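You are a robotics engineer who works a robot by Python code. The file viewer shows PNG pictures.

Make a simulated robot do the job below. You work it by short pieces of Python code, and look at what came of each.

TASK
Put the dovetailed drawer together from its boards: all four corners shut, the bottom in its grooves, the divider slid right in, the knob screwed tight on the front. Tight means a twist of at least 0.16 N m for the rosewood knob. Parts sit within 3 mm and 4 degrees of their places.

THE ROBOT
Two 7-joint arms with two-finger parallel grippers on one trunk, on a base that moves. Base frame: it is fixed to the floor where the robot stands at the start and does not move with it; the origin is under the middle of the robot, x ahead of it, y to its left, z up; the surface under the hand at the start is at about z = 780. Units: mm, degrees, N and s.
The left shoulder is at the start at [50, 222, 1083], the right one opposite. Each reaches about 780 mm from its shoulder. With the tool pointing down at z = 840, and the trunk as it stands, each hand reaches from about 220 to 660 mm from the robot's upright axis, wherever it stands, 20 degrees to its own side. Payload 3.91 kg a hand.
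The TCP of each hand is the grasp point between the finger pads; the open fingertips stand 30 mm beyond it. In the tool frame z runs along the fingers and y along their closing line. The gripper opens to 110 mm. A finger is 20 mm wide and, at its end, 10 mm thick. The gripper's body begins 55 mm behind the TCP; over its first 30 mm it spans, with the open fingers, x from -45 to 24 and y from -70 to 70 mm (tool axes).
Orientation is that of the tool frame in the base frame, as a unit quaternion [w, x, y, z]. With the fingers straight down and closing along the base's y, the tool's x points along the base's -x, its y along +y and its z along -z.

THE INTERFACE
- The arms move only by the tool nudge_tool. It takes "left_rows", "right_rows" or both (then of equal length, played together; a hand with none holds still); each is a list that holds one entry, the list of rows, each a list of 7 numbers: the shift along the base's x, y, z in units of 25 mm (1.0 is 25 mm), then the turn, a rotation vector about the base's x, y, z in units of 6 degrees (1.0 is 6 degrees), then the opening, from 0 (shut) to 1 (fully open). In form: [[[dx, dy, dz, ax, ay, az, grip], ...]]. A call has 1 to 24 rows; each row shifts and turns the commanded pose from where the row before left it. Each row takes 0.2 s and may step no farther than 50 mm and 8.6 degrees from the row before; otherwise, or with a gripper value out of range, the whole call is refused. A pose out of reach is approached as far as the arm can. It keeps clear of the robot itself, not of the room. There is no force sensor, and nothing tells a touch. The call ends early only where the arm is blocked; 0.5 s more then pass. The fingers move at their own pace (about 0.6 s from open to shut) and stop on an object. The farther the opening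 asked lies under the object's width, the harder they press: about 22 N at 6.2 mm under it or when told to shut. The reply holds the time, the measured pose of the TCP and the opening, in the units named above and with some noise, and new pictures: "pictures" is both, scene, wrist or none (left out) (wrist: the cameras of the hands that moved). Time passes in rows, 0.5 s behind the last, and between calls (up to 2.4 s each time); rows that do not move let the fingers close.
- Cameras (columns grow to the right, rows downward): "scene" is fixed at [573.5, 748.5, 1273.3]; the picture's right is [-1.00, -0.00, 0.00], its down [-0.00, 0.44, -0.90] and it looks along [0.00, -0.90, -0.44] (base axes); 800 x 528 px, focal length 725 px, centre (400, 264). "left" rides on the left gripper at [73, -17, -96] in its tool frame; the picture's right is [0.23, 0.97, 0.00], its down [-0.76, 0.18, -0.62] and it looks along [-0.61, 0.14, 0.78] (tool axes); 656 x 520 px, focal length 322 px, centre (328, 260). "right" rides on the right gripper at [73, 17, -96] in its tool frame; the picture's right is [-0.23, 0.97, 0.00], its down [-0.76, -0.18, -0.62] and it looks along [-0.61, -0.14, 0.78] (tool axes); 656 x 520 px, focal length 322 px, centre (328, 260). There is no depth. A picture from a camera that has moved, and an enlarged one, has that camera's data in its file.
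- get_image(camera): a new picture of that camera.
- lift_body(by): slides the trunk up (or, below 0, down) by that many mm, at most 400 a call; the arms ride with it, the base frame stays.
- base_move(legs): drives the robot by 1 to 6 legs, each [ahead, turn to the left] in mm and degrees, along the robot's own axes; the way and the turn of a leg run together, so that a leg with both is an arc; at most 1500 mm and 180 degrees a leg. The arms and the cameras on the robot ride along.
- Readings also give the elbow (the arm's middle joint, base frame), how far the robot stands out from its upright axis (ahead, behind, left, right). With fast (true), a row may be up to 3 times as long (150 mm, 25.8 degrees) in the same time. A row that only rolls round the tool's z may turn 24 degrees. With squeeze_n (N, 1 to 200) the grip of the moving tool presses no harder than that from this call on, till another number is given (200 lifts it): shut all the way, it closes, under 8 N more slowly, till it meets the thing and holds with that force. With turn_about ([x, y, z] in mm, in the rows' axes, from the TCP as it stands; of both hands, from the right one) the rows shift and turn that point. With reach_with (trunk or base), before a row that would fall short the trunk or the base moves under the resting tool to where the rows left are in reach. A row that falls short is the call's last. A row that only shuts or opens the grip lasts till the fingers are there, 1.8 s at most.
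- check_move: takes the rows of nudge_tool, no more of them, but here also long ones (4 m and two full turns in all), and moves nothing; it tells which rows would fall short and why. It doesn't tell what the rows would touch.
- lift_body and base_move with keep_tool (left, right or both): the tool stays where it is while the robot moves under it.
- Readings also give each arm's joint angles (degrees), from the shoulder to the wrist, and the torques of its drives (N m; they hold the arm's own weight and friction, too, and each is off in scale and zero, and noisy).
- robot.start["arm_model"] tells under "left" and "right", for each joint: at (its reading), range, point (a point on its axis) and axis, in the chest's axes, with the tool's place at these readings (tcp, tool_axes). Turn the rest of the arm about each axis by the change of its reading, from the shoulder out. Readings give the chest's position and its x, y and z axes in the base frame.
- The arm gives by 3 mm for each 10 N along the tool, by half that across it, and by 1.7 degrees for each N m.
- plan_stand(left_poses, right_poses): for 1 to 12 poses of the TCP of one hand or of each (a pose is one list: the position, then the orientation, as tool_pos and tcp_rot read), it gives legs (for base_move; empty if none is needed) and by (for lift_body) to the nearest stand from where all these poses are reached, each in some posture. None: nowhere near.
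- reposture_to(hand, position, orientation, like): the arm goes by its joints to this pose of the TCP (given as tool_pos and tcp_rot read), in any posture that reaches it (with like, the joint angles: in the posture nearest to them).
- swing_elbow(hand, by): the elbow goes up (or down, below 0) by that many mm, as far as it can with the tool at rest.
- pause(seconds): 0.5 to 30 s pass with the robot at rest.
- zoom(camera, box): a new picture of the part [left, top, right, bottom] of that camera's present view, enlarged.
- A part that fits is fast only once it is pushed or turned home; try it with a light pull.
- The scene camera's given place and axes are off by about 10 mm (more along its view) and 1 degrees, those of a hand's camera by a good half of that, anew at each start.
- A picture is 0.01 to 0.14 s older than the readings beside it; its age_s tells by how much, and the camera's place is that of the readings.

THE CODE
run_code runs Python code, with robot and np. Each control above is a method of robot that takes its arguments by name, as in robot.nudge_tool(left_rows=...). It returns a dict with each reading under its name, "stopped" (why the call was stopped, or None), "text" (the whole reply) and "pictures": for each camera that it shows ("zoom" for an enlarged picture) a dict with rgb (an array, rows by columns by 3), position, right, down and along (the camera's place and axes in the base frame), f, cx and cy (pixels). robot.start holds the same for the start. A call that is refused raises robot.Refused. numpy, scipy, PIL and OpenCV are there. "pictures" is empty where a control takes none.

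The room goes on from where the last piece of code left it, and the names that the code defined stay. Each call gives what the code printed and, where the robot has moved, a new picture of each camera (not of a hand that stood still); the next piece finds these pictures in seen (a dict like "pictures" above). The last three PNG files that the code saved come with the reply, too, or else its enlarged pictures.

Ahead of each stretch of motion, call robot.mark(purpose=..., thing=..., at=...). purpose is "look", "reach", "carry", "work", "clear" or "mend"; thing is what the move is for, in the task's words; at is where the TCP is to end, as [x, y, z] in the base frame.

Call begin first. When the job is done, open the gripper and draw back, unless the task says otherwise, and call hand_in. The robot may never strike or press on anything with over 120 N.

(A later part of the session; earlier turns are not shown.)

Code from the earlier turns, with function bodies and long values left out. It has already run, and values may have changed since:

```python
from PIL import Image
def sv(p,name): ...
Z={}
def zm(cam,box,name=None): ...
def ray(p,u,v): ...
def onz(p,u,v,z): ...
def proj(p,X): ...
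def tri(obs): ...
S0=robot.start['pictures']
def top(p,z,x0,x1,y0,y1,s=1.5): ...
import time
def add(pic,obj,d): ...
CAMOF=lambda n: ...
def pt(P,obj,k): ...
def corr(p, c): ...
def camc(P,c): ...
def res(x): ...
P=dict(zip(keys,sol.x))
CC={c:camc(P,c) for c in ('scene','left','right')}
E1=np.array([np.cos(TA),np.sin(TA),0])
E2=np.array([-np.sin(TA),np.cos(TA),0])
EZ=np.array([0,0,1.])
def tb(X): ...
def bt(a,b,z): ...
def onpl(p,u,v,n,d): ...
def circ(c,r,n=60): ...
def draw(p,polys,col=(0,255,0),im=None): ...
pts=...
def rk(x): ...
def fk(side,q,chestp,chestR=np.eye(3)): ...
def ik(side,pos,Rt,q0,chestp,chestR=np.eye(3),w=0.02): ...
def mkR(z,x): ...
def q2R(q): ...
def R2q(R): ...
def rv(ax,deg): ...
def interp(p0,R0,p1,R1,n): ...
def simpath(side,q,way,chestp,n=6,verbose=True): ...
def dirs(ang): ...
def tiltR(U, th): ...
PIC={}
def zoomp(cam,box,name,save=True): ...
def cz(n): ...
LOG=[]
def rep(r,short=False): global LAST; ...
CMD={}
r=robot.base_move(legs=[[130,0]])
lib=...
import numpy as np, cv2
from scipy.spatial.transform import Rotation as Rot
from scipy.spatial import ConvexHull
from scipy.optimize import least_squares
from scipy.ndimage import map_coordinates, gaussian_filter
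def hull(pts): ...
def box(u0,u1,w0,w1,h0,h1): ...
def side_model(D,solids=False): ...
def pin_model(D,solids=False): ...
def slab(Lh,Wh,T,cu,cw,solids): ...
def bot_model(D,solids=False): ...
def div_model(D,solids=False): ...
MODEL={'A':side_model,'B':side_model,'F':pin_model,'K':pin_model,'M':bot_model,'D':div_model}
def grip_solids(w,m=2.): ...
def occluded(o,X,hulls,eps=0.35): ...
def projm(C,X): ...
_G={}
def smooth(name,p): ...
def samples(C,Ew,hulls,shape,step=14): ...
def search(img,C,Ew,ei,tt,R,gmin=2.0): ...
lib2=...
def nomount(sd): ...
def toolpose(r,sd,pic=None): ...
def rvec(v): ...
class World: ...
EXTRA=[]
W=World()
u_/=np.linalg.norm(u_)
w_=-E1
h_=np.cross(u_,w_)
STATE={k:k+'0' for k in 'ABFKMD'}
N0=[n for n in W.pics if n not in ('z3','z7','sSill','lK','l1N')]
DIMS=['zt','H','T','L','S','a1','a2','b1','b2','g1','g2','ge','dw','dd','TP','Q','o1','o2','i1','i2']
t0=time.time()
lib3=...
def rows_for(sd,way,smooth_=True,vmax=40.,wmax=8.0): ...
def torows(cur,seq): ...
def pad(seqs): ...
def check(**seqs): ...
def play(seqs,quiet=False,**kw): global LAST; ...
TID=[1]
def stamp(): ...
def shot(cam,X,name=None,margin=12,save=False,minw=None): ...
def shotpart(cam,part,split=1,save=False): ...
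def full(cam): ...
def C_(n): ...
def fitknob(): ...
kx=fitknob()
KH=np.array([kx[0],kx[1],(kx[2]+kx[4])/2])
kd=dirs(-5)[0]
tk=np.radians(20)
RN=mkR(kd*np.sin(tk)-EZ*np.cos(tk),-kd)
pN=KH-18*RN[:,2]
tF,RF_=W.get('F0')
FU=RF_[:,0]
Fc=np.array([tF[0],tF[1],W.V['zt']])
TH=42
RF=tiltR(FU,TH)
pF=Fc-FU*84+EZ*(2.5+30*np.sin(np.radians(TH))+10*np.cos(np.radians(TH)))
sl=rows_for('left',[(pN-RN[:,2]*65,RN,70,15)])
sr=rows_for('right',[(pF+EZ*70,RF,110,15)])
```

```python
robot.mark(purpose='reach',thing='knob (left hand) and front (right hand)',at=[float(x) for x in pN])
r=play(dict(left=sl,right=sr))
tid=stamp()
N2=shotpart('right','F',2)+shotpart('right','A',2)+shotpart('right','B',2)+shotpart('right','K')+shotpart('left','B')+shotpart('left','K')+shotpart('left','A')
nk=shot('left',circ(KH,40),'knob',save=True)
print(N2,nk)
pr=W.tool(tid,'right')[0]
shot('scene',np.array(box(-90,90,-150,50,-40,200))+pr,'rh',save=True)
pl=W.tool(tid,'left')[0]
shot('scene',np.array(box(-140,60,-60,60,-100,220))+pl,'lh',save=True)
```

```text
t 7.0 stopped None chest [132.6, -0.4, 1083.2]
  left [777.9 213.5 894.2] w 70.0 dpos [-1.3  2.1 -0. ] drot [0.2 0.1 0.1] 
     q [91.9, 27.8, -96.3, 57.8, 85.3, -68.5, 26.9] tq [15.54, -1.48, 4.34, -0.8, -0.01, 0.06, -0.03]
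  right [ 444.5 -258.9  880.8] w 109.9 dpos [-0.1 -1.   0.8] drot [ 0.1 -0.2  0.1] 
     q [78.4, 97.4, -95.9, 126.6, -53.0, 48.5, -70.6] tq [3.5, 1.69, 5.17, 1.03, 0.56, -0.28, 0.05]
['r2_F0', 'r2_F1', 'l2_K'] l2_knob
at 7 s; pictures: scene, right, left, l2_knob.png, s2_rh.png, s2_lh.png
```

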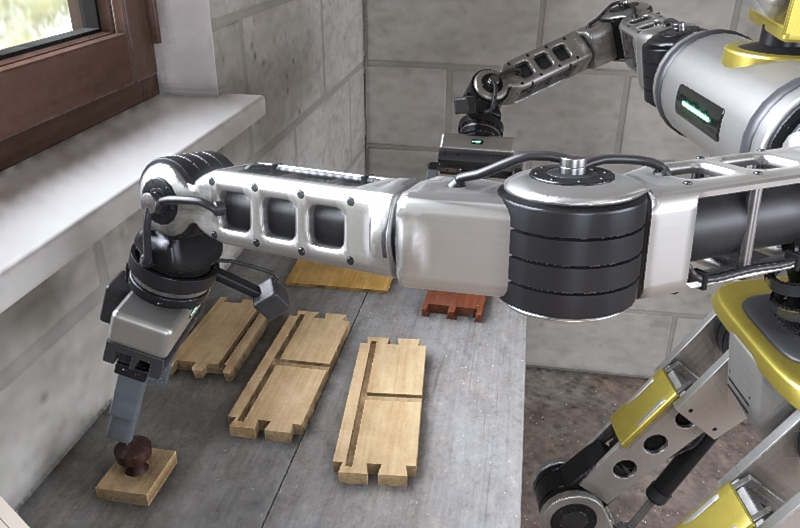

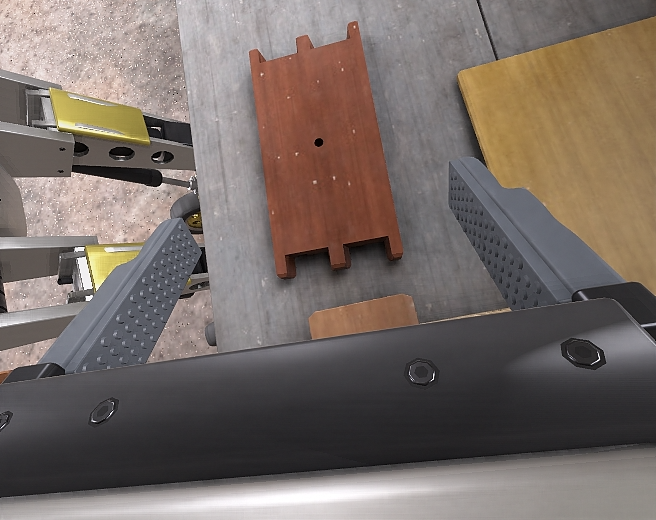

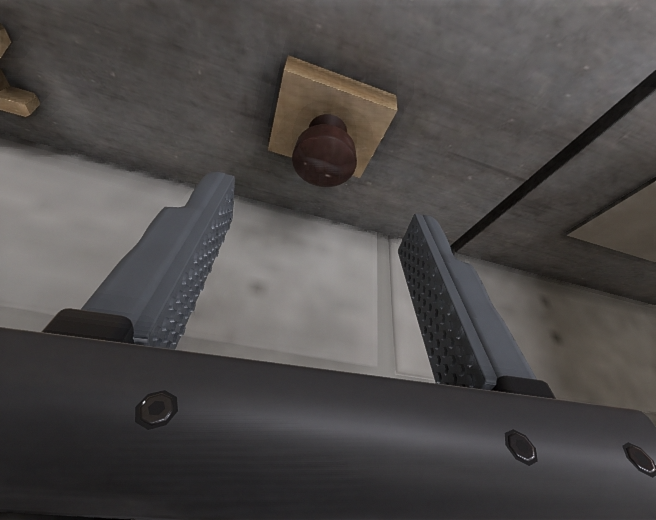

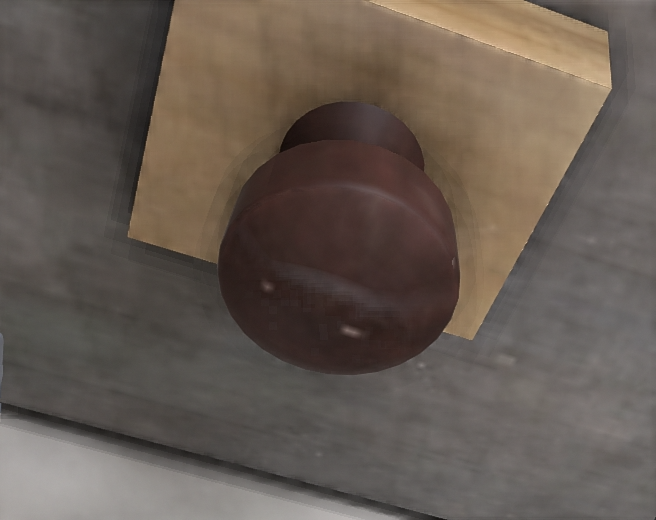

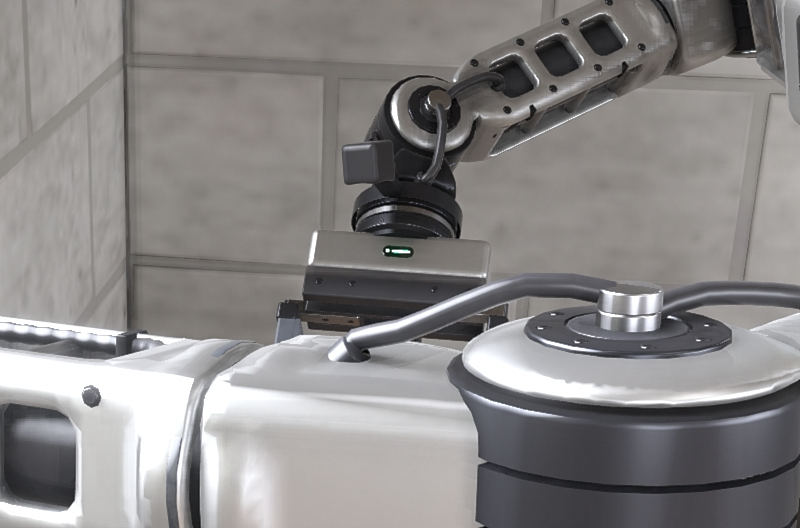

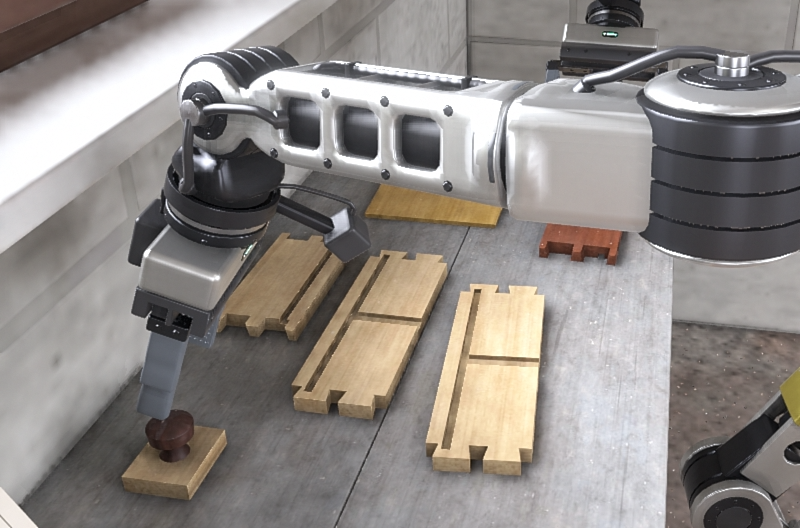

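```python
def blk_model(D,solids=False):
    a,b,T=D['Na'],D['Nb'],D['NT']
    if solids:return [np.array(box(-a,a,-b,b,0,T),float)]
    c=[(-a,-b),(a,-b),(a,b),(-a,b)];E=[]
    for i in range(4):
        for h in (0,T):E.append([c[i]+(h,),c[(i+1)%4]+(h,)])
        E.append([c[i]+(0,),c[i]+(T,)])
    return np.array(E,float)
MODEL['N']=blk_model
W.par('Na',25.2,1);W.par('Nb',30.3,1);W.par('NT',14,1);W.flat('N0',kx[0],kx[1],-10.3)
STATE['N']='N0'
for t_ in W.state:W.state[t_]['N']='N0'
def cyl(c,r,z0,z1):return hull(np.r_[circ([c[0],c[1],z0],r,17)[:-1],circ([c[0],c[1],z1],r,17)[:-1]])
EXTRA=[cyl(kx,19,808,827)]
N2+=[shot('left',W.edges('N0',2).reshape(-1,3),'N'),shot('right',W.edges('M0',2).reshape(-1,3),'M'),shot('right',W.edges('D0',2).reshape(-1,3),'D'),'l2_knob']
NA=N0+['z3','lK','l1N']+N2
ALL=DIMS+['scene','left','right','A0','B0','F0','K0','M0','D0','N0','Na','Nb','NT','BL','BW','BT','DL','DW','DT']+[f'n{t}{s}' for t in range(3) for s in('left','right')]
W.measure(['z3','lK','l1N'],8,'N');W.solve(['z3','lK','l1N'],['N0','Na','Nb','NT'])
W.measure(N0+['z3','lK','l1N'],3)
for Rmm in (4,2,1,0.6):
    W.measure(N2,0,Rmm=Rmm);print(W.solve(NA,ALL,it=1))
W.rep(ALL)
W.show('r2_F0','o1.png');W.show('l2_N','o2.png');W.show('l2_K','o3.png');
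```

```text
(6727, 0.28, 0.89)
(6665, 0.28, 0.91)
(6655, 0.28, 0.91)
(6639, 0.28, 0.91)
zt 782.46(1.40); H 80.96(0.12); T 13.83(0.06); L 121.10(0.18); S 106.75(0.16); a1 7.44(0.07); a2 35.55(0.09); b1 9.95(0.13); b2 33.07(0.14); g1 12.62(0.04); g2 19.67(0.05); ge 112.63(0.21); dw 6.64(0.03); dd 4.64(0.06); TP 13.65(0.08); Q 71.69(0.13); o1 7.05(0.14); o2 35.90(0.15); i1 9.55(0.14); i2 33.43(0.16); scene 11.85(1.63) -8.02(1.42) -1.07(1.49) -0.18(0.03) 0.93(0.08) 0.22(0.04)
left 0.20(1.01) -0.78(0.80) 5.79(1.43) 0.17(0.07) -0.01(0.07) 0.29(0.08)
right -1.18(0.77) 2.08(0.71) 1.28(1.30) -0.04(0.07) 0.11(0.08) -0.18(0.08)
A0 568.98(0.88) 95.26(0.86) 84.94(0.09)
B0 675.34(0.90) 29.97(0.85) 79.44(0.09)
F0 463.12(0.71) -175.79(0.62) 77.46(0.10)
K0 772.37(0.96) -43.53(0.86) -100.60(0.10)
M0 0.00(0.82) -0.59(0.76) 3.46(1.37) -0.07(0.10) -0.09(0.07) -0.23(0.10)
D0 -1.08(0.72) -2.26(0.69) 2.23(1.43) -0.13(0.29) -0.07(0.12) 0.45(0.13)
N0 805.65(1.13) 207.26(1.12) -10.57(0.13)
Na 25.33(0.08); Nb 30.38(0.07); NT 14.06(0.11); BL 112.45(0.23); BW 76.85(0.14); BT 4.67(0.15); DL 76.51(0.21); DW 30.77(0.09); DT 11.47(0.19); n0left 0.08(0.36) 0.04(0.38) 0.42(0.35) -0.03(0.05) -0.01(0.05) -0.02(0.04)
n0right 0.63(0.36) -0.25(0.36) -0.39(0.33) -0.02(0.05) -0.01(0.05) 0.06(0.04)
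n1left 0.04(0.35) -0.09(0.32) -0.06(0.34) 0.03(0.05) 0.01(0.05) 0.02(0.04)
n1right -0.68(0.36) 0.30(0.35) 0.37(0.33) 0.02(0.05) 0.01(0.05) -0.05(0.05)
n2left 0.04(0.42) 0.06(0.41) -0.40(0.40) 0.01(0.05) 0.00(0.06) -0.01(0.06)
n2right -0.08(0.44) -0.04(0.44) -0.03(0.42) -0.00(0.06) 0.00(0.06) -0.00(0.06)
at 7 s; pictures: o1.png, o2.png, o3.png
```

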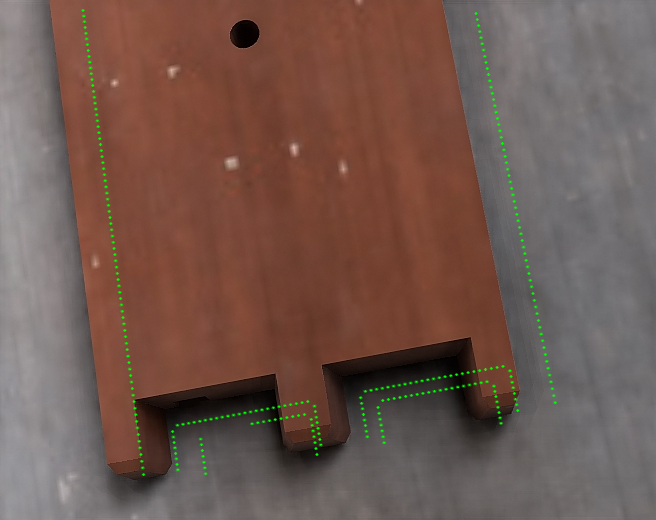

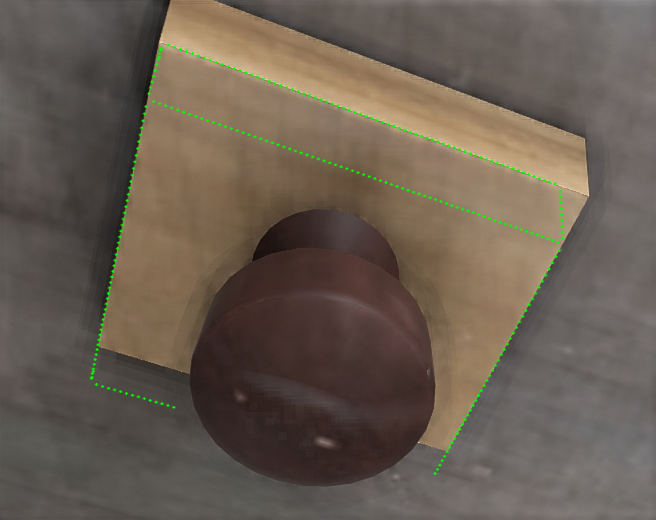

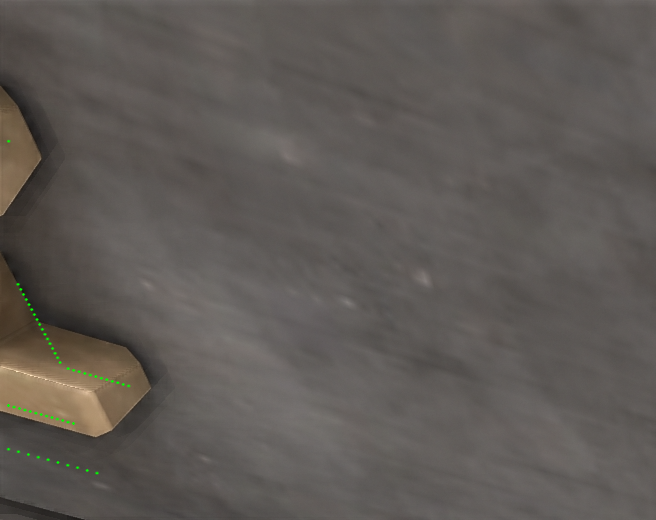

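```python
def addpts(name,key,lst,w=1.):
    """point observations as pairs of pseudo-edge samples"""
    W.PTS.setdefault(name,[]).extend([(key,np.array(X,float),np.array(uv,float),w) for X,uv in lst])
W.PTS={}
_res0=World.resid
def resid2(s,name,V=None,cache=None):
    cam,tid,p=s.pics[name];C=s.cam(name,V);out={}
    for key,m in s.meas[name].items():
        if key=='pts':
            o=[]
            for k,X,uv,w in s.PTS[name]:
                t,R=s.get(k,tid,V);o.append((projm(C,t+R@X)[0]-uv))
            out[key]=np.concatenate(o);continue
        ei,tt,q,nr,w=m
        ck=(key,tid if (s.pose[key][0]=='free' and s.pose[key][3]) else None)
        if cache is not None and ck in cache:Ew=cache[ck]
        else:
            Ew=s.edges(key,tid,V)
            if cache is not None:cache[ck]=Ew
        X=Ew[ei,0]*(1-tt[:,None])+Ew[ei,1]*tt[:,None]
        out[key]=((projm(C,X)[0]-q)*nr).sum(1)
    return out
World.resid=resid2
def usepts(name,only=True):
    if only or name not in W.meas:W.meas[name]={}
    n=2*len(W.PTS[name]);w=np.repeat([p[3] for p in W.PTS[name]],2)
    W.meas[name]['pts']=(np.zeros(n),None,None,None,w)
    e=np.zeros(0,int)
    for k,_,_,_ in W.PTS[name]:W.meas[name].setdefault(k,(e,np.zeros(0),np.zeros((0,2)),np.zeros((0,2)),np.zeros(0)))
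V=W.V;H=V['H']
addpts('r2_F0','F0',[((0,0,0),(244.5,33.5)),((-V['Q'],V['o1']-H/2,0),(135,400)),((-V['Q'],V['o2']-H/2,0),(275,374)),((-V['Q'],H/2-V['o2'],0),(322,365)),((-V['Q'],H/2-V['o1'],0),(471,338))],3)
a,b,T_=V['Na'],V['Nb'],V['NT']
addpts('l2_N','N0',[((-a,-b,T_),(160,43)),((-a,b,T_),(588,195)),((a,b,T_),(446,451)),((a,-b,T_),(99,346))],3)
for n in N2:W.meas[n]={}
usepts('r2_F0');usepts('l2_N')
print(W.solve(NA,ALL,it=2,c=15))
for Rmm in (1.5,0.8,0.5):
    W.measure(N2,0,Rmm=Rmm);print(W.solve(NA,ALL,it=1))
W.measure(N0+['z3','lK','l1N'],3);print(W.solve(NA,ALL,it=1))
W.rep(ALL)
W.show('r2_F0','o1.png');W.show('l2_N','o2.png');W.show('r2_M','o3.png');
```

```text
(6469, 0.34, 0.94)
(6970, 0.24, 0.91)
(6977, 0.24, 0.91)
(6974, 0.24, 0.91)
(7210, 0.23, 0.91)
zt 778.75(1.36); H 80.05(0.11); T 13.67(0.05); L 119.83(0.16); S 105.64(0.15); a1 7.36(0.07); a2 35.15(0.08); b1 9.83(0.12); b2 32.70(0.13); g1 12.48(0.04); g2 19.44(0.04); ge 111.47(0.19); dw 6.58(0.03); dd 4.60(0.06); TP 13.53(0.07); Q 70.93(0.11); o1 6.97(0.09); o2 35.48(0.11); i1 9.44(0.10); i2 33.04(0.12); scene 11.87(1.48) -0.27(1.38) 5.37(1.34) -0.14(0.03) 0.84(0.07) 0.15(0.04)
left 2.52(0.90) -1.77(0.74) 14.80(1.41) 0.30(0.06) 0.10(0.07) 0.21(0.07)
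right 6.35(0.73) -0.23(0.65) 9.27(1.26) 0.07(0.06) 0.25(0.07) -0.29(0.08)
A0 570.02(0.83) 100.00(0.79) 85.06(0.08)
B0 675.29(0.86) 35.67(0.78) 79.58(0.08)
F0 465.88(0.69) -168.53(0.60) 77.59(0.08)
K0 771.37(0.92) -36.75(0.79) -100.45(0.09)
M0 9.55(0.79) -0.14(0.73) 0.62(1.33) -0.08(0.09) -0.06(0.06) -0.09(0.09)
D0 8.74(0.68) -3.99(0.66) -1.44(1.39) -0.07(0.29) -0.01(0.12) 0.57(0.12)
N0 803.67(1.07) 211.40(1.01) -10.44(0.11)
Na 25.03(0.07); Nb 30.03(0.06); NT 13.90(0.08); BL 111.14(0.20); BW 75.99(0.13); BT 4.72(0.14); DL 75.58(0.19); DW 30.43(0.09); DT 11.35(0.18); n0left 0.06(0.35) 0.04(0.36) 0.36(0.34) -0.03(0.05) -0.04(0.05) -0.03(0.04)
n0right 0.99(0.36) -0.38(0.35) -0.28(0.32) -0.03(0.04) -0.04(0.05) 0.05(0.04)
n1left -0.65(0.35) 0.14(0.32) -0.15(0.33) 0.03(0.05) 0.06(0.05) 0.03(0.04)
n1right -1.08(0.35) 0.40(0.35) 0.33(0.30) 0.02(0.04) 0.04(0.05) -0.01(0.04)
n2left 0.66(0.42) -0.20(0.39) -0.06(0.39) 0.01(0.05) -0.02(0.06) 0.01(0.05)
n2right 0.04(0.43) -0.03(0.43) -0.17(0.37) 0.00(0.05) 0.01(0.06) -0.02(0.05)
at 7 s; pictures: o1.png, o2.png, o3.png
```

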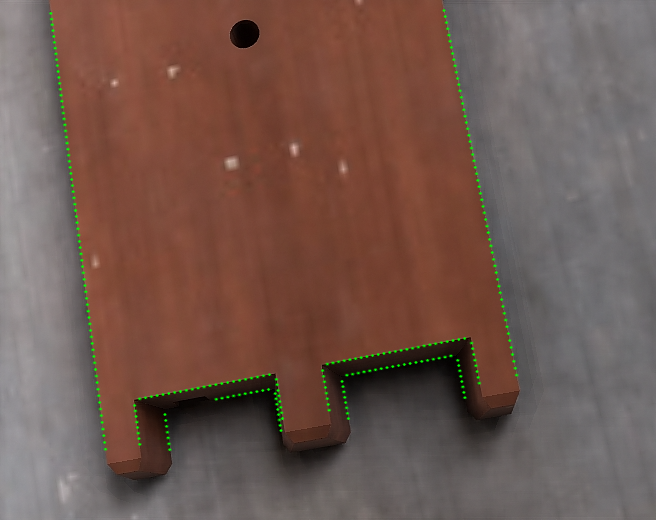

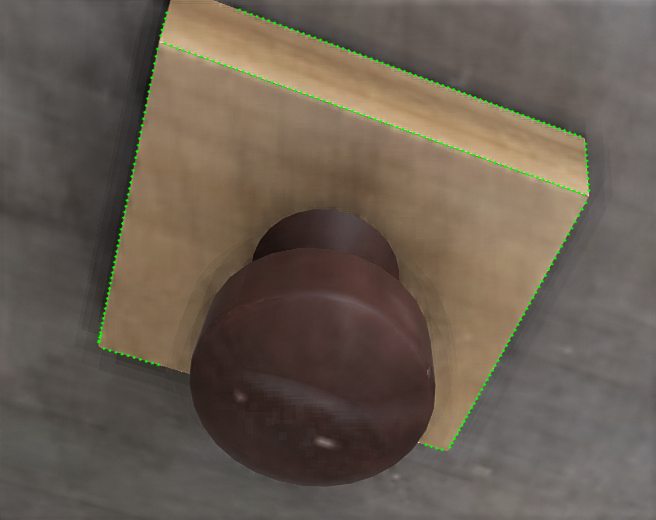

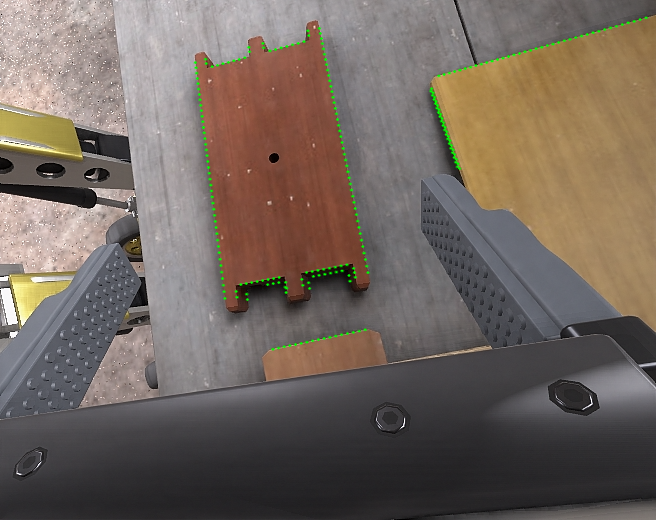

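```python
for c_ in ('left','right'):W.prior[c_+'.2']=(0,12)
W.prior['scene.2']=(0,20)
for k in DIMS+['Na','Nb','BL','BW','DL','DW']:
    if k!='zt':W.prior[k]=(W.V[k],3)
print(W.solve(NA,ALL,it=1));W.rep(['zt','H','L','scene','left','right','F0','N0'])
def fingerpolys(tid,sd):
    p,R=W.tool(tid,sd);w=W.T[tid,sd][2];out=[]
    for s in (1,-1):
        out.append(np.array([(-10,s*w/2,-35),(-10,s*w/2,30),(10,s*w/2,30),(10,s*w/2,-35)])@R.T+p)
        out.append(np.array([(-10,s*w/2,30),(-10,s*(w/2+10),30),(10,s*(w/2+10),30),(10,s*w/2,30)])@R.T+p)
    return out
ims=[]
for sd in ('left','right'):
    row=[]
    for q in fingerpolys(2,sd)[1::2]:
        n=shot(sd,q,'fg%d'%len(row),margin=25);row.append(draw(W.cam(n),fingerpolys(2,sd)))
    ims.append(np.hstack(row))
Image.fromarray(np.vstack(ims)).save('o1.png')
n=shot('scene',np.vstack(fingerpolys(2,'left')),'fgl');Image.fromarray(draw(W.cam(n),fingerpolys(2,'left'))).save('o2.png')
W.pics['t2']=('scene',0,Z['t2']);Image.fromarray(draw(W.cam('t2'),fingerpolys(0,'left')+fingerpolys(0,'right'))).save('o3.png')
```

```text
(7210, 0.23, 0.91)
zt 778.08(1.41); H 80.02(0.11); L 119.77(0.16); scene 11.32(1.50) 0.32(1.43) 5.87(1.36) -0.15(0.03) 0.85(0.07) 0.16(0.04)
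left 2.51(0.92) -2.07(0.75) 15.72(1.46) 0.29(0.06) 0.09(0.07) 0.22(0.07)
right 6.72(0.75) -0.52(0.66) 10.11(1.31) 0.07(0.06) 0.23(0.07) -0.28(0.08)
F0 466.24(0.71) -168.28(0.61) 77.57(0.08)
N0 804.03(1.10) 211.37(1.03) -10.46(0.11)
at 7 s; pictures: o1.png, o2.png, o3.png
```

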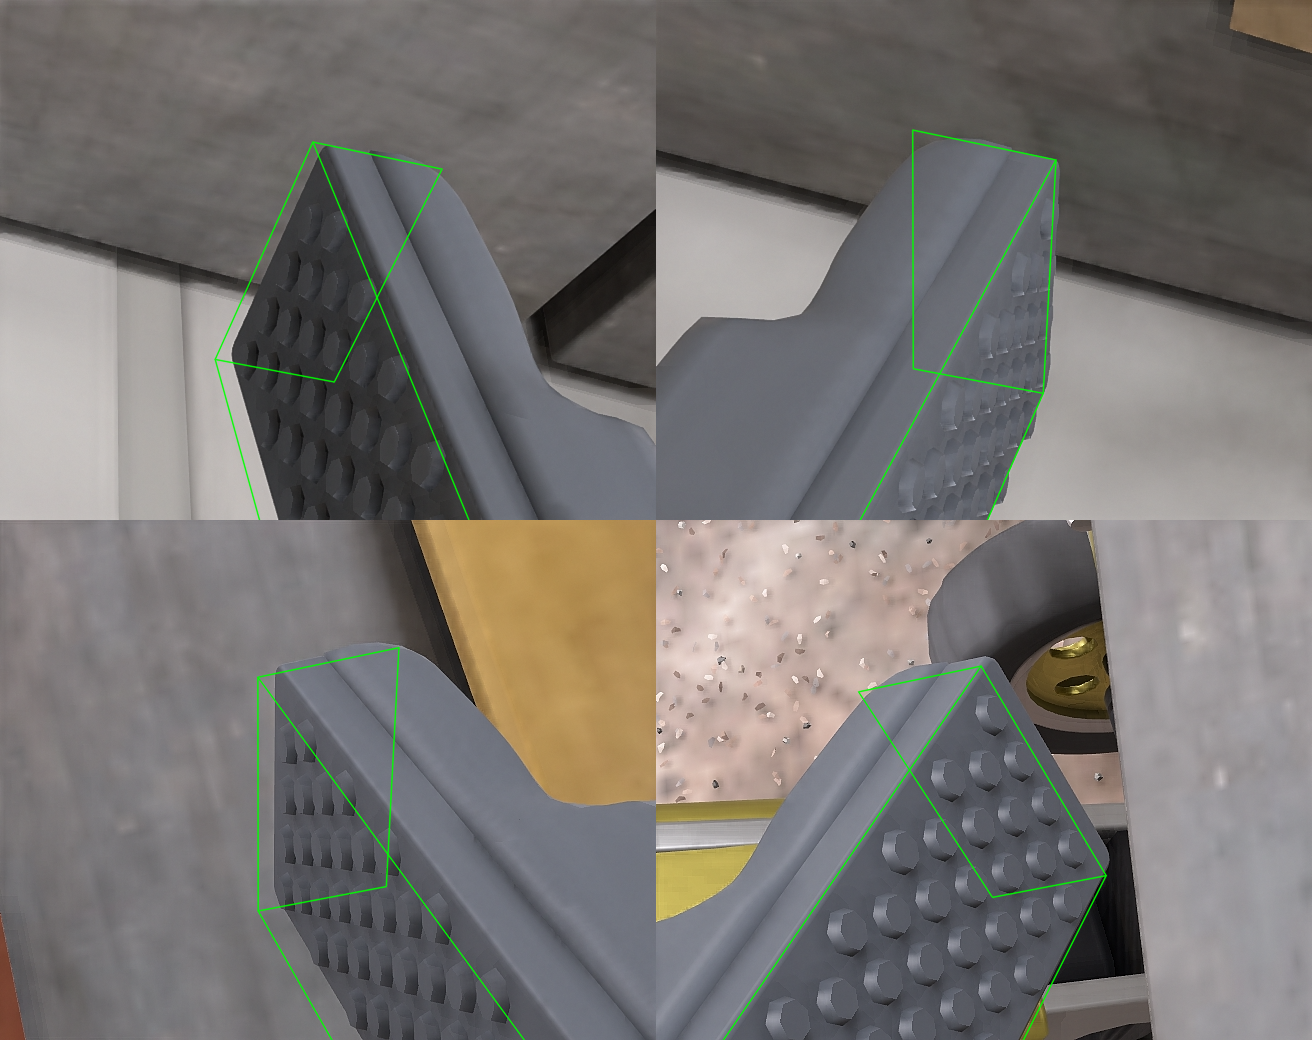

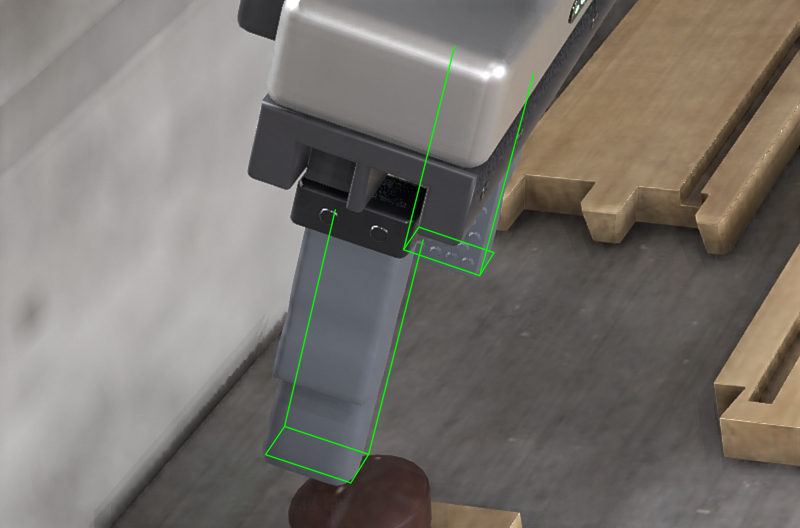

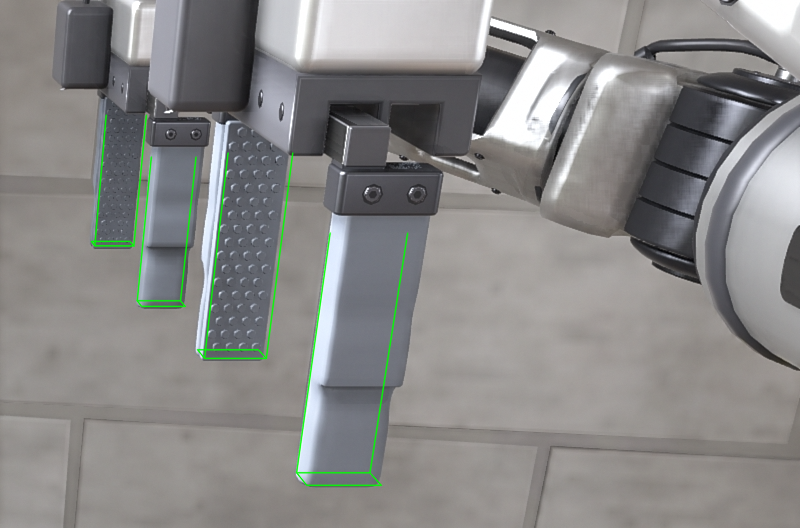

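```python
def addpts(name,key,lst,w=1.,sc=1.):
    W.PTS.setdefault(name,[]).extend([(key,np.array(X,float),np.array(uv,float),w,sc) for X,uv in lst])
W.PTS={}
def resid2(s,name,V=None,cache=None):
    cam,tid,p=s.pics[name];C=s.cam(name,V);out={}
    for key,m in s.meas[name].items():
        if key=='pts':
            o=[]
            for k,X,uv,w,sc in s.PTS[name]:
                t,R=s.get(k,tid,V);o.append((projm(C,t+R@X)[0]-uv)*sc)
            out[key]=np.concatenate(o);continue
        ei,tt,q,nr,w=m
        if len(ei)==0:out[key]=np.zeros(0);continue
        ck=(key,tid if (s.pose[key][0]=='free' and s.pose[key][3]) else None)
        if cache is not None and ck in cache:Ew=cache[ck]
        else:
            Ew=s.edges(key,tid,V)
            if cache is not None:cache[ck]=Ew
        X=Ew[ei,0]*(1-tt[:,None])+Ew[ei,1]*tt[:,None]
        out[key]=((projm(C,X)[0]-q)*nr).sum(1)
    return out
World.resid=resid2
def usepts(name,only=True):
    if only or name not in W.meas:W.meas[name]={}
    n=2*len(W.PTS[name]);w=np.repeat([p[3] for p in W.PTS[name]],2)
    W.meas[name]['pts']=(np.zeros(n),None,None,None,w)
    e=np.zeros(0,int)
    for p in W.PTS[name]:W.meas[name].setdefault(p[0],(e,np.zeros(0),np.zeros((0,2)),np.zeros((0,2)),np.zeros(0)))
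W.free('GL',[0,0,0],np.eye(3),'left');W.free('GR',[0,0,0],np.eye(3),'right')
addpts('l2_fg0','GL',[((10,35.5,30),(325,144)),((-10,35.5,30),(230,357))],5,0.08)
addpts('l2_fg1','GL',[((10,-35.5,30),(395,158)),((-10,-35.5,30),(385,392))],5,0.08)
addpts('r2_fg0','GR',[((10,55.5,30),(276,149)),((-10,55.5,30),(274,384))],5,0.08)
addpts('r2_fg1','GR',[((10,-55.5,30),(333,135)),((-10,-55.5,30),(456,344))],5,0.08)
FG=['l2_fg0','l2_fg1','r2_fg0','r2_fg1']
for n in FG:usepts(n)
NA+=FG
print(W.solve(NA,ALL,it=2));W.rep(['zt','H','L','scene','left','right','F0','N0'])
for n in FG:print(W.resid(n)['pts']/0.08)
pts['l2_knob']={'top':[(219,262),(250,213),(300,189),(345,184),(400,198),(440,230),(459,280),(430,343),(350,375),(260,338)],'low':[(250,178),(290,149),(335,140),(400,156),(440,187)],'base':[(280,150),(300,116),(350,101),(400,118),(424,160)]}
kx=fitknob();print(W.V['zt']+W.V['NT'])
for sd in ('left','right'):print(sd,W.tool(2,sd)[0]-CMD[sd][0])
```

```text
(7226, 0.23, 0.92)
zt 778.64(0.47); H 79.99(0.08); L 119.77(0.11); scene 11.57(0.84) -0.18(0.57) 6.35(0.77) -0.13(0.02) 0.86(0.05) 0.16(0.03)
left 2.11(0.24) -1.93(0.24) 15.26(0.45) 0.31(0.06) 0.08(0.06) 0.22(0.05)
right 5.90(0.24) 0.23(0.25) 9.66(0.37) 0.11(0.06) 0.25(0.06) -0.29(0.06)
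F0 465.91(0.30) -168.85(0.27) 77.57(0.06)
N0 803.62(0.55) 210.79(0.40) -10.46(0.09)

[-1.9 -1.5 -5.2  1.9]
[ 5.2  0.3  2.5 -0.9]
[-2.8 -0.7 -1.9 -1.8]
[-1.8  3.8 -0.9  4.3]
[803.2 211.  818.3  16.6 809.7 792.7  10.9] 0.34659649587477215
792.5180996539267
left [ 0.1  1.4 -0.5]
right [ 1.1 -1.3 -0.4]
at 7 s; pictures: none, as the robot has not moved
```

```python
def resync(sd,k=1.0):
    p,R=W.tool(TID[0],sd);p0,R0,g=CMD[sd]
    CMD[sd]=(p0+k*(p-p0),Rot.from_rotvec(k*Rot.from_matrix(R@R0.T).as_rotvec()).as_matrix()@R0,g)
resync('left',0.6);resync('right',0.6)
ZT=W.V['zt']
KH=np.array([803.4,210.9,(kx[2]+kx[4])/2]);pN=KH-18*RN[:,2]
tF,RF_=W.get('F0');FU=RF_[:,0];Fc=np.array([tF[0],tF[1],ZT])
RF=tiltR(FU,TH);pF=Fc-FU*82+EZ*(2.0+30*np.sin(np.radians(TH))+10*np.cos(np.radians(TH)))
sl=rows_for('left',[(pN,RN,55,4)]);sr=rows_for('right',[(pF,RF,100,4)])
sl+=[(pN,RN,55),(pN,RN,0)];sr+=[(pF,RF,100),(pF,RF,0)]
robot.mark(purpose='reach',thing='knob (left hand) and front (right hand)',at=[float(x) for x in pN])
r=play(dict(left=sl,right=sr))
tid=stamp()
N3=shotpart('right','F',2,save=True)+[shot('left',W.edges('N0',tid).reshape(-1,3),'N',save=True)]
```

```text
t 9.5 stopped None chest [131.3, -0.2, 1084.9]
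  left [796.4 211.4 832.3] w 32.0 dpos [-0.9 -0.   1.4] drot [-0.2 -0.2  0.1] 
     q [84.7, 22.2, -96.6, 46.4, 85.1, -61.4, 21.7] tq [16.14, -1.08, 3.66, -0.47, -0.09, 0.2, 0.01]
  right [ 447.4 -247.1  808.3] w 79.5 dpos [-0.9  1.8  0.2] drot [ 0.2 -0.   0.1] 
     q [70.2, 89.4, -103.0, 121.0, -52.6, 36.5, -80.3] tq [4.46, 3.15, 4.69, 2.07, 0.61, -0.18, 0.08]
at 10 s; pictures: scene, right, left, r3_F0.png, r3_F1.png, l3_N.png
```

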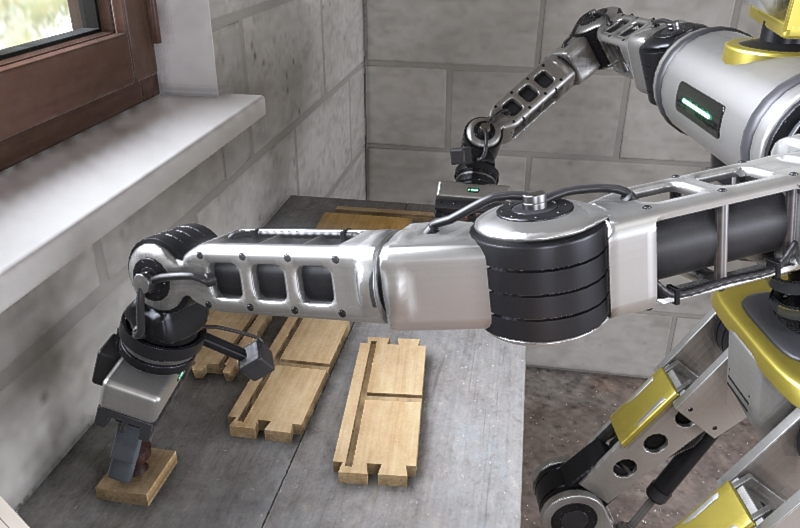

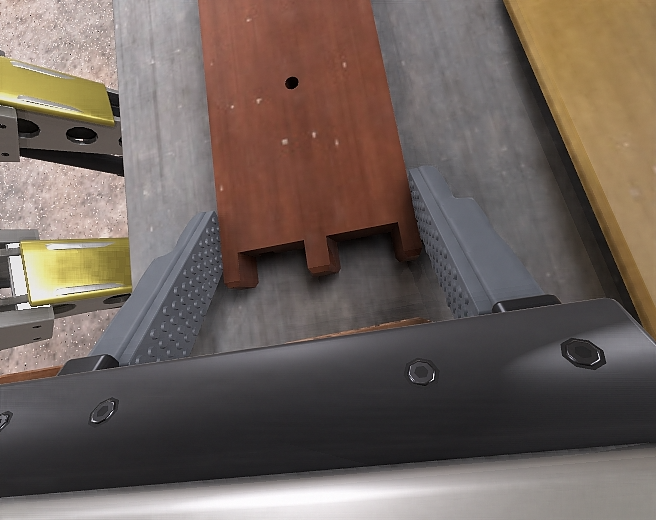

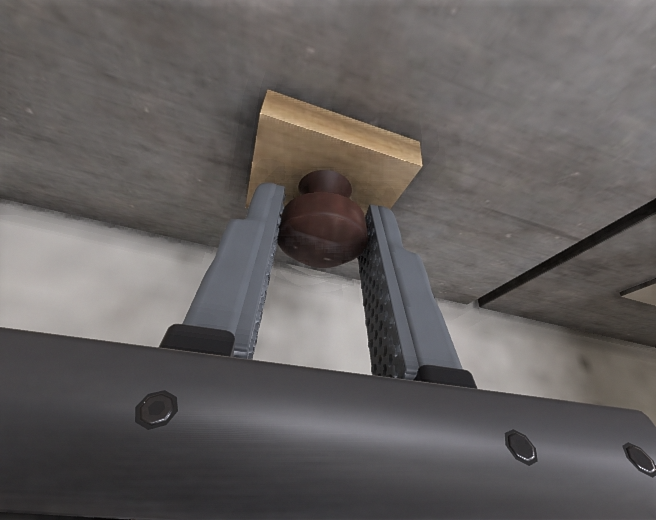

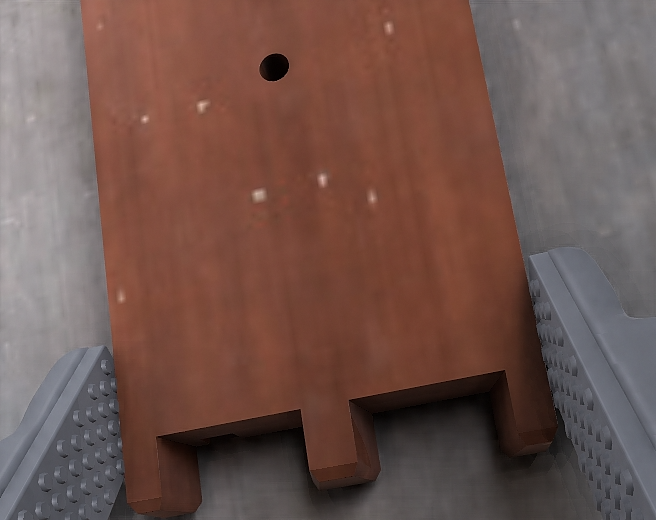

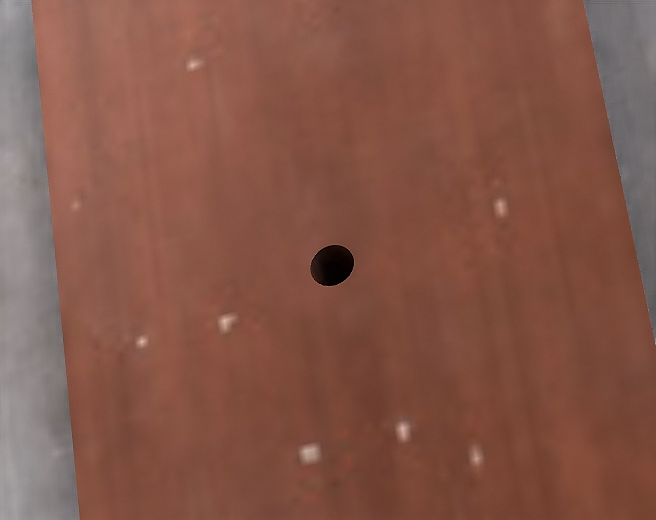

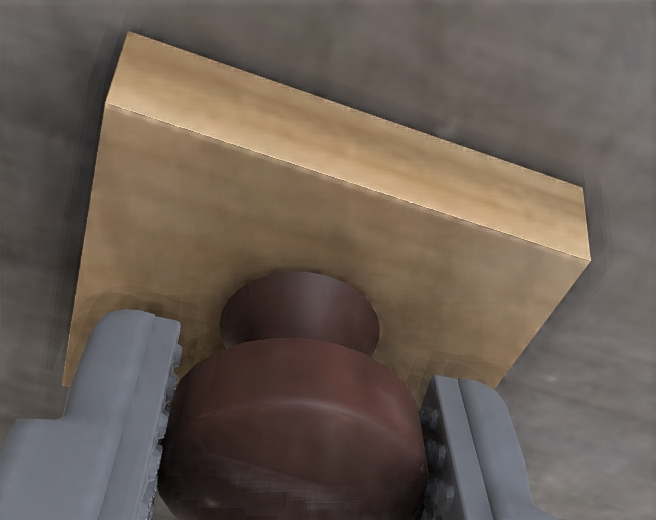

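```python
robot.mark(purpose='carry',thing='knob',at=[790,211,872])
sl=rows_for('left',[(pN+EZ*20,None,None,2),(pN+EZ*42-kd*6,None,None,1)])
r=play(dict(left=sl))
tid=stamp()
n=shot('scene',np.array(box(-30,30,-30,30,-30,60))+KH,'knob',save=True)
```

```text
t 11.1 stopped None chest [131.3, -0.2, 1084.9]
  left [790.5 212.1 872.9] w 32.0 dpos [-0.8  0.1  0. ] drot [-0.2 -0.2  0.1] 
     q [88.7, 24.9, -95.2, 51.6, 84.8, -66.0, 23.8] tq [16.17, -1.2, 3.94, -0.61, -0.12, 0.15, 0.01]
  right [ 447.4 -247.   808.3] w 79.5 dpos [-0.9  1.9  0.2] drot [ 0.2  0.  -0.1] 
     q [70.2, 89.4, -103.0, 121.0, -52.6, 36.5, -80.3] tq [4.69, 2.84, 5.03, 1.92, 0.45, -0.16, 0.13]
at 11 s; pictures: scene, left, s4_knob.png
```

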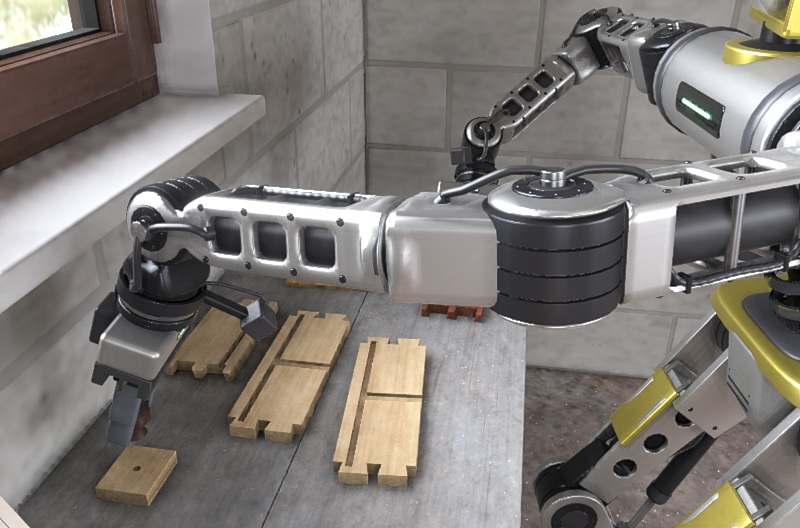

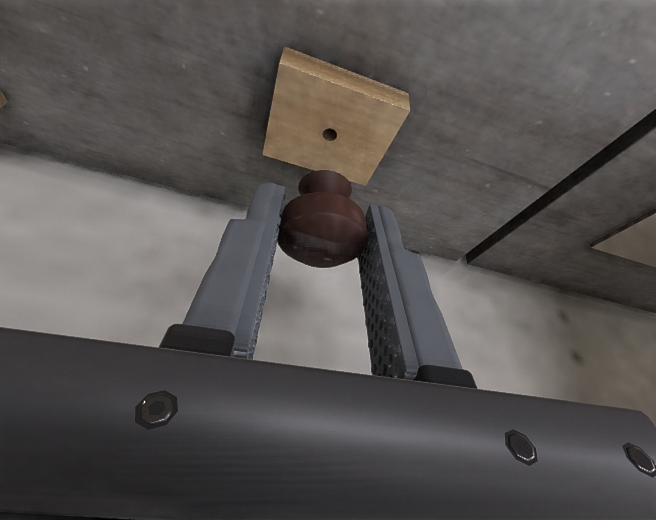

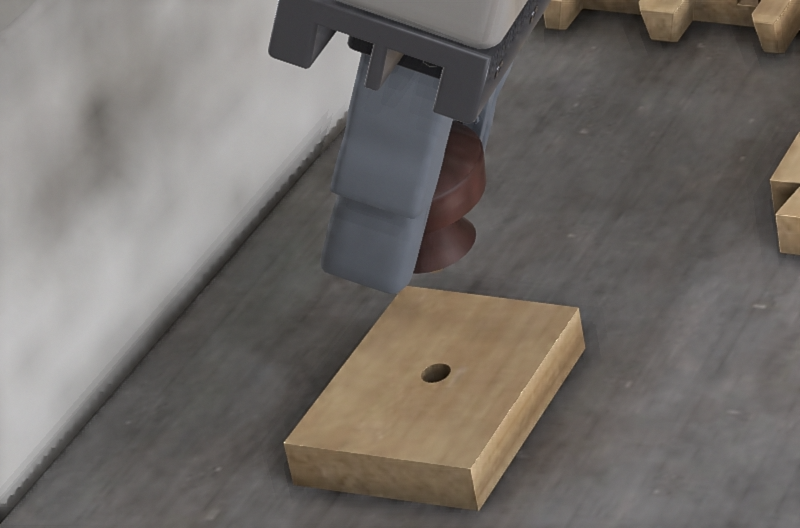

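```python
def newflat(key,old,part=None):
    W.flat(key,*W.vec(old,3),W.pose[old][1]);STATE[key[0]]=key
newflat('F1','F0');newflat('N1','N0')
for t_ in (3,4):W.state[t_].update(F='F1',N='N1')
N3+=[shot('left',W.edges('N1',4).reshape(-1,3),'N'),'s4_knob']+shotpart('right','F',2)
ALL+=['F1','N1']+[f'n{t}{s}' for t in (3,4) for s in('left','right')]
for Rmm in (2,1,0.6):
    W.measure(N3,0,'FN',Rmm=Rmm);print(W.solve(N3,['F1','N1','n3left','n4left','n3right','n4right'],it=1))
NA+=N3;print(W.solve(NA,ALL,it=1));W.rep(['zt','scene','left','right','F0','F1','N0','N1','n3left','n4left','n3right','n4right'])
p3,R3=W.tool(3,'left');tN,_=W.get('N1')
kb=R3.T@(tN+EZ*W.V['NT']-p3);ka=R3.T@EZ;print('knob base in tool',kb,np.round(ka,3))
tF,RF_=W.get('F1');hole=onz(W.cam('r3_F1'),332,265.5,tF[2]);print(tF,hole)
print('hole dia',np.linalg.norm(onz(W.cam('r3_F1'),310,268,tF[2])-onz(W.cam('r3_F1'),354,263,tF[2])))
def knobpolys(base,ax):
    x=np.cross(ax,[1,0,0]);x/=np.linalg.norm(x);R=np.stack([x,np.cross(ax,x),ax],1)
    return [circ([0,0,z],r)@R.T+base for z,r in ((0,10.9),(17.1,16.6),(25.7,16.6))]
p4,R4=W.tool(4,'left');n=shot('left',circ(p4+R4@kb+EZ*12,20),'kn')
Image.fromarray(draw(W.cam(n),knobpolys(p4+R4@kb,R4@ka))).save('o1.png')
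Image.fromarray(draw(W.cam('s4_knob'),knobpolys(p4+R4@kb,R4@ka))).save('o2.png')
def knobpose(base,az,kb=None,ka=None):
    kb=globals()['kb'] if kb is None else kb;ka=globals()['ka'] if ka is None else ka
    ex=np.array([1.,0,0]);ex=ex-ka*(ex@ka);ex/=np.linalg.norm(ex);Rk=np.stack([ex,np.cross(ka,ex),ka],1)
    R=rv(EZ,az)@Rk.T;return base-R@kb,R
pa,Ra=knobpose(hole+EZ*18,190)
sl=rows_for('left',[((CMD['left'][0]+pa)/2+EZ*20,None,None,6),(pa+EZ*20,Ra,None,6),(pa,Ra,None,2)])
sl=rows_for('left',[((CMD['left'][0]+pa)/2+EZ*20,interp(pa,CMD['left'][1],pa,Ra,2)[0][1],None,6),(pa+EZ*20,Ra,None,6),(pa,Ra,None,2)])
check(left=sl)
check(left=sl[3::4]+[knobpose(hole,az)+(0,) for az in range(190,-50,-15)]);
```

```text
(591, 0.09, 1.0)
(595, 0.09, 1.0)
(595, 0.09, 1.0)
(7821, 0.21, 0.92)
zt 778.57(0.39); scene 11.62(0.74) 0.11(0.50) 6.99(0.61) -0.12(0.02) 0.86(0.04) 0.16(0.02)
left 2.12(0.23) -1.85(0.23) 15.37(0.43) 0.33(0.05) 0.07(0.06) 0.22(0.05)
right 5.88(0.24) 0.26(0.24) 9.84(0.35) 0.13(0.05) 0.26(0.05) -0.29(0.05)
F0 465.82(0.29) -168.85(0.26) 77.57(0.05)
F1 465.20(0.37) -168.16(0.39) 77.73(0.08)
N0 803.33(0.46) 210.61(0.31) -10.46(0.09)
N1 803.31(0.46) 210.60(0.30) -10.44(0.10)
n3left 0.01(0.26) 0.16(0.25) 0.23(0.25) 0.00(0.06) -0.00(0.06) 0.00(0.06)
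n4left 0.47(0.26) 0.20(0.25) 0.36(0.26) 0.01(0.06) -0.02(0.06) -0.01(0.06)
n3right -0.01(0.32) 0.02(0.32) -0.07(0.25) 0.00(0.06) -0.00(0.06) -0.01(0.05)
n4right 0.01(0.32) -0.02(0.32) -0.09(0.25) 0.01(0.06) -0.00(0.06) 0.01(0.05)

knob base in tool [ 7.8 -0.8 39. ] [-0.3 -0.  -0.9]
[ 465.2 -168.2  792.1] [ 465.2 -168.2  792.1]
hole dia 6.23543602128104
16 rows: every row is in reach
20 rows: left hand would fall short: row 19, 20 (row 19: joint 2 at its end (1 is at the shoulder); short by 1.0 mm and 5.0 degrees; no clear posture reaches the last pose from here; it does with the tool turned by [-9.0, -12.0, 0.0] degrees about the base axes; with reach_with the robot looks for a place from which the rows are in reach)
at 11 s; pictures: scene, o1.png, o2.png
```

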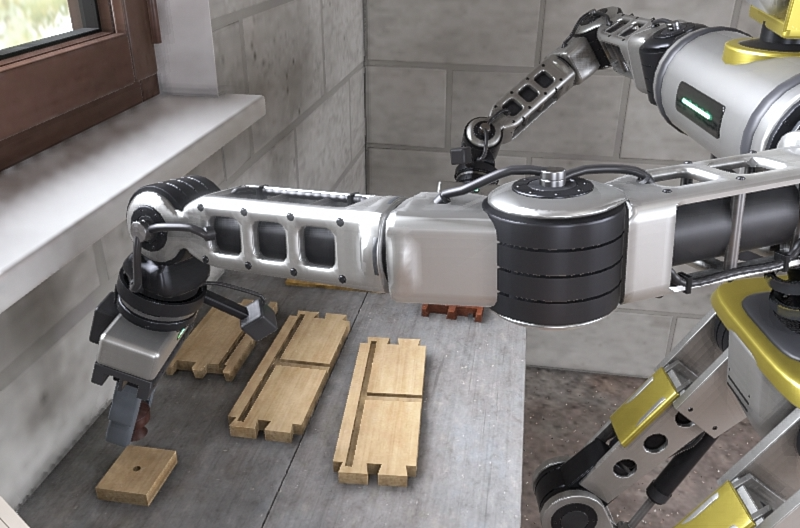

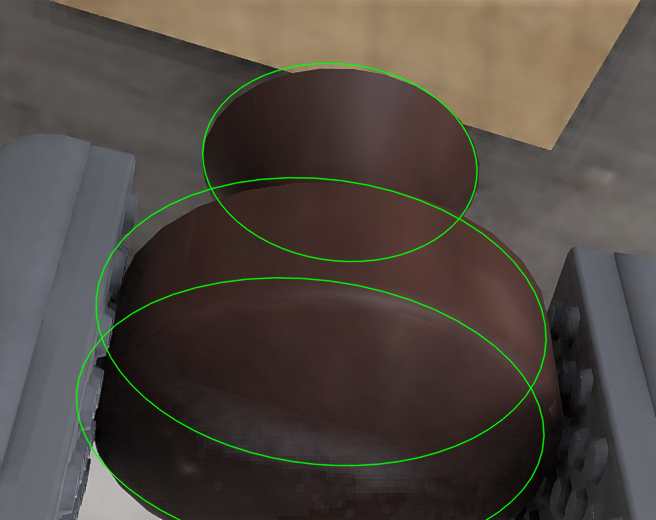

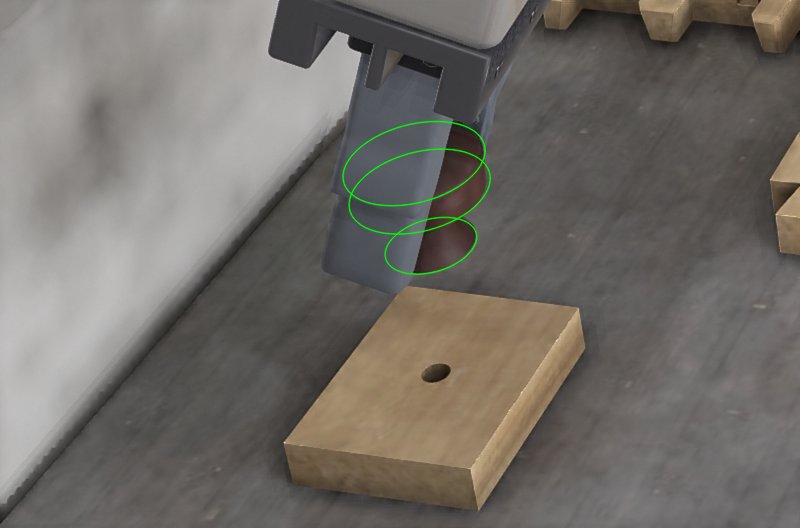

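```python
robot.mark(purpose='carry',thing='knob',at=[float(x) for x in pa])
r=play(dict(left=sl))
tid=stamp()
p5,R5=W.tool(tid,'left');b5=p5+R5@kb
X=np.r_[circ(b5+EZ*28,20),circ(hole,12)]
K5=[shot(c_,X,'kn',margin=4) for c_ in ('scene','right','left')]
for i,n in enumerate(K5):
    sv(W.pics[n][2],n+'.png')
```

```text
t 14.6 stopped None chest [132.1, -0.8, 1083.5]
  left [ 458.7 -167.2  850.2] w 32.0 dpos [-0.3  1.2  0.8] drot [-0.5 -0.  -0. ] 
     q [91.8, -20.4, -101.6, 86.3, 74.1, -86.8, 118.8] tq [9.63, 0.23, 4.61, -0.15, -0.45, -0.22, -0.03]
  right [ 447.3 -247.2  808.1] w 79.5 dpos [-1.   1.7 -0. ] drot [-0.1  0.1  0.1] 
     q [59.6, 89.6, -91.9, 121.3, -53.4, 36.8, -79.3] tq [4.75, 3.97, 5.05, 2.14, 0.49, -0.27, 0.14]
at 15 s; pictures: scene, left, s5_kn.png, r5_kn.png, l5_kn.png
```

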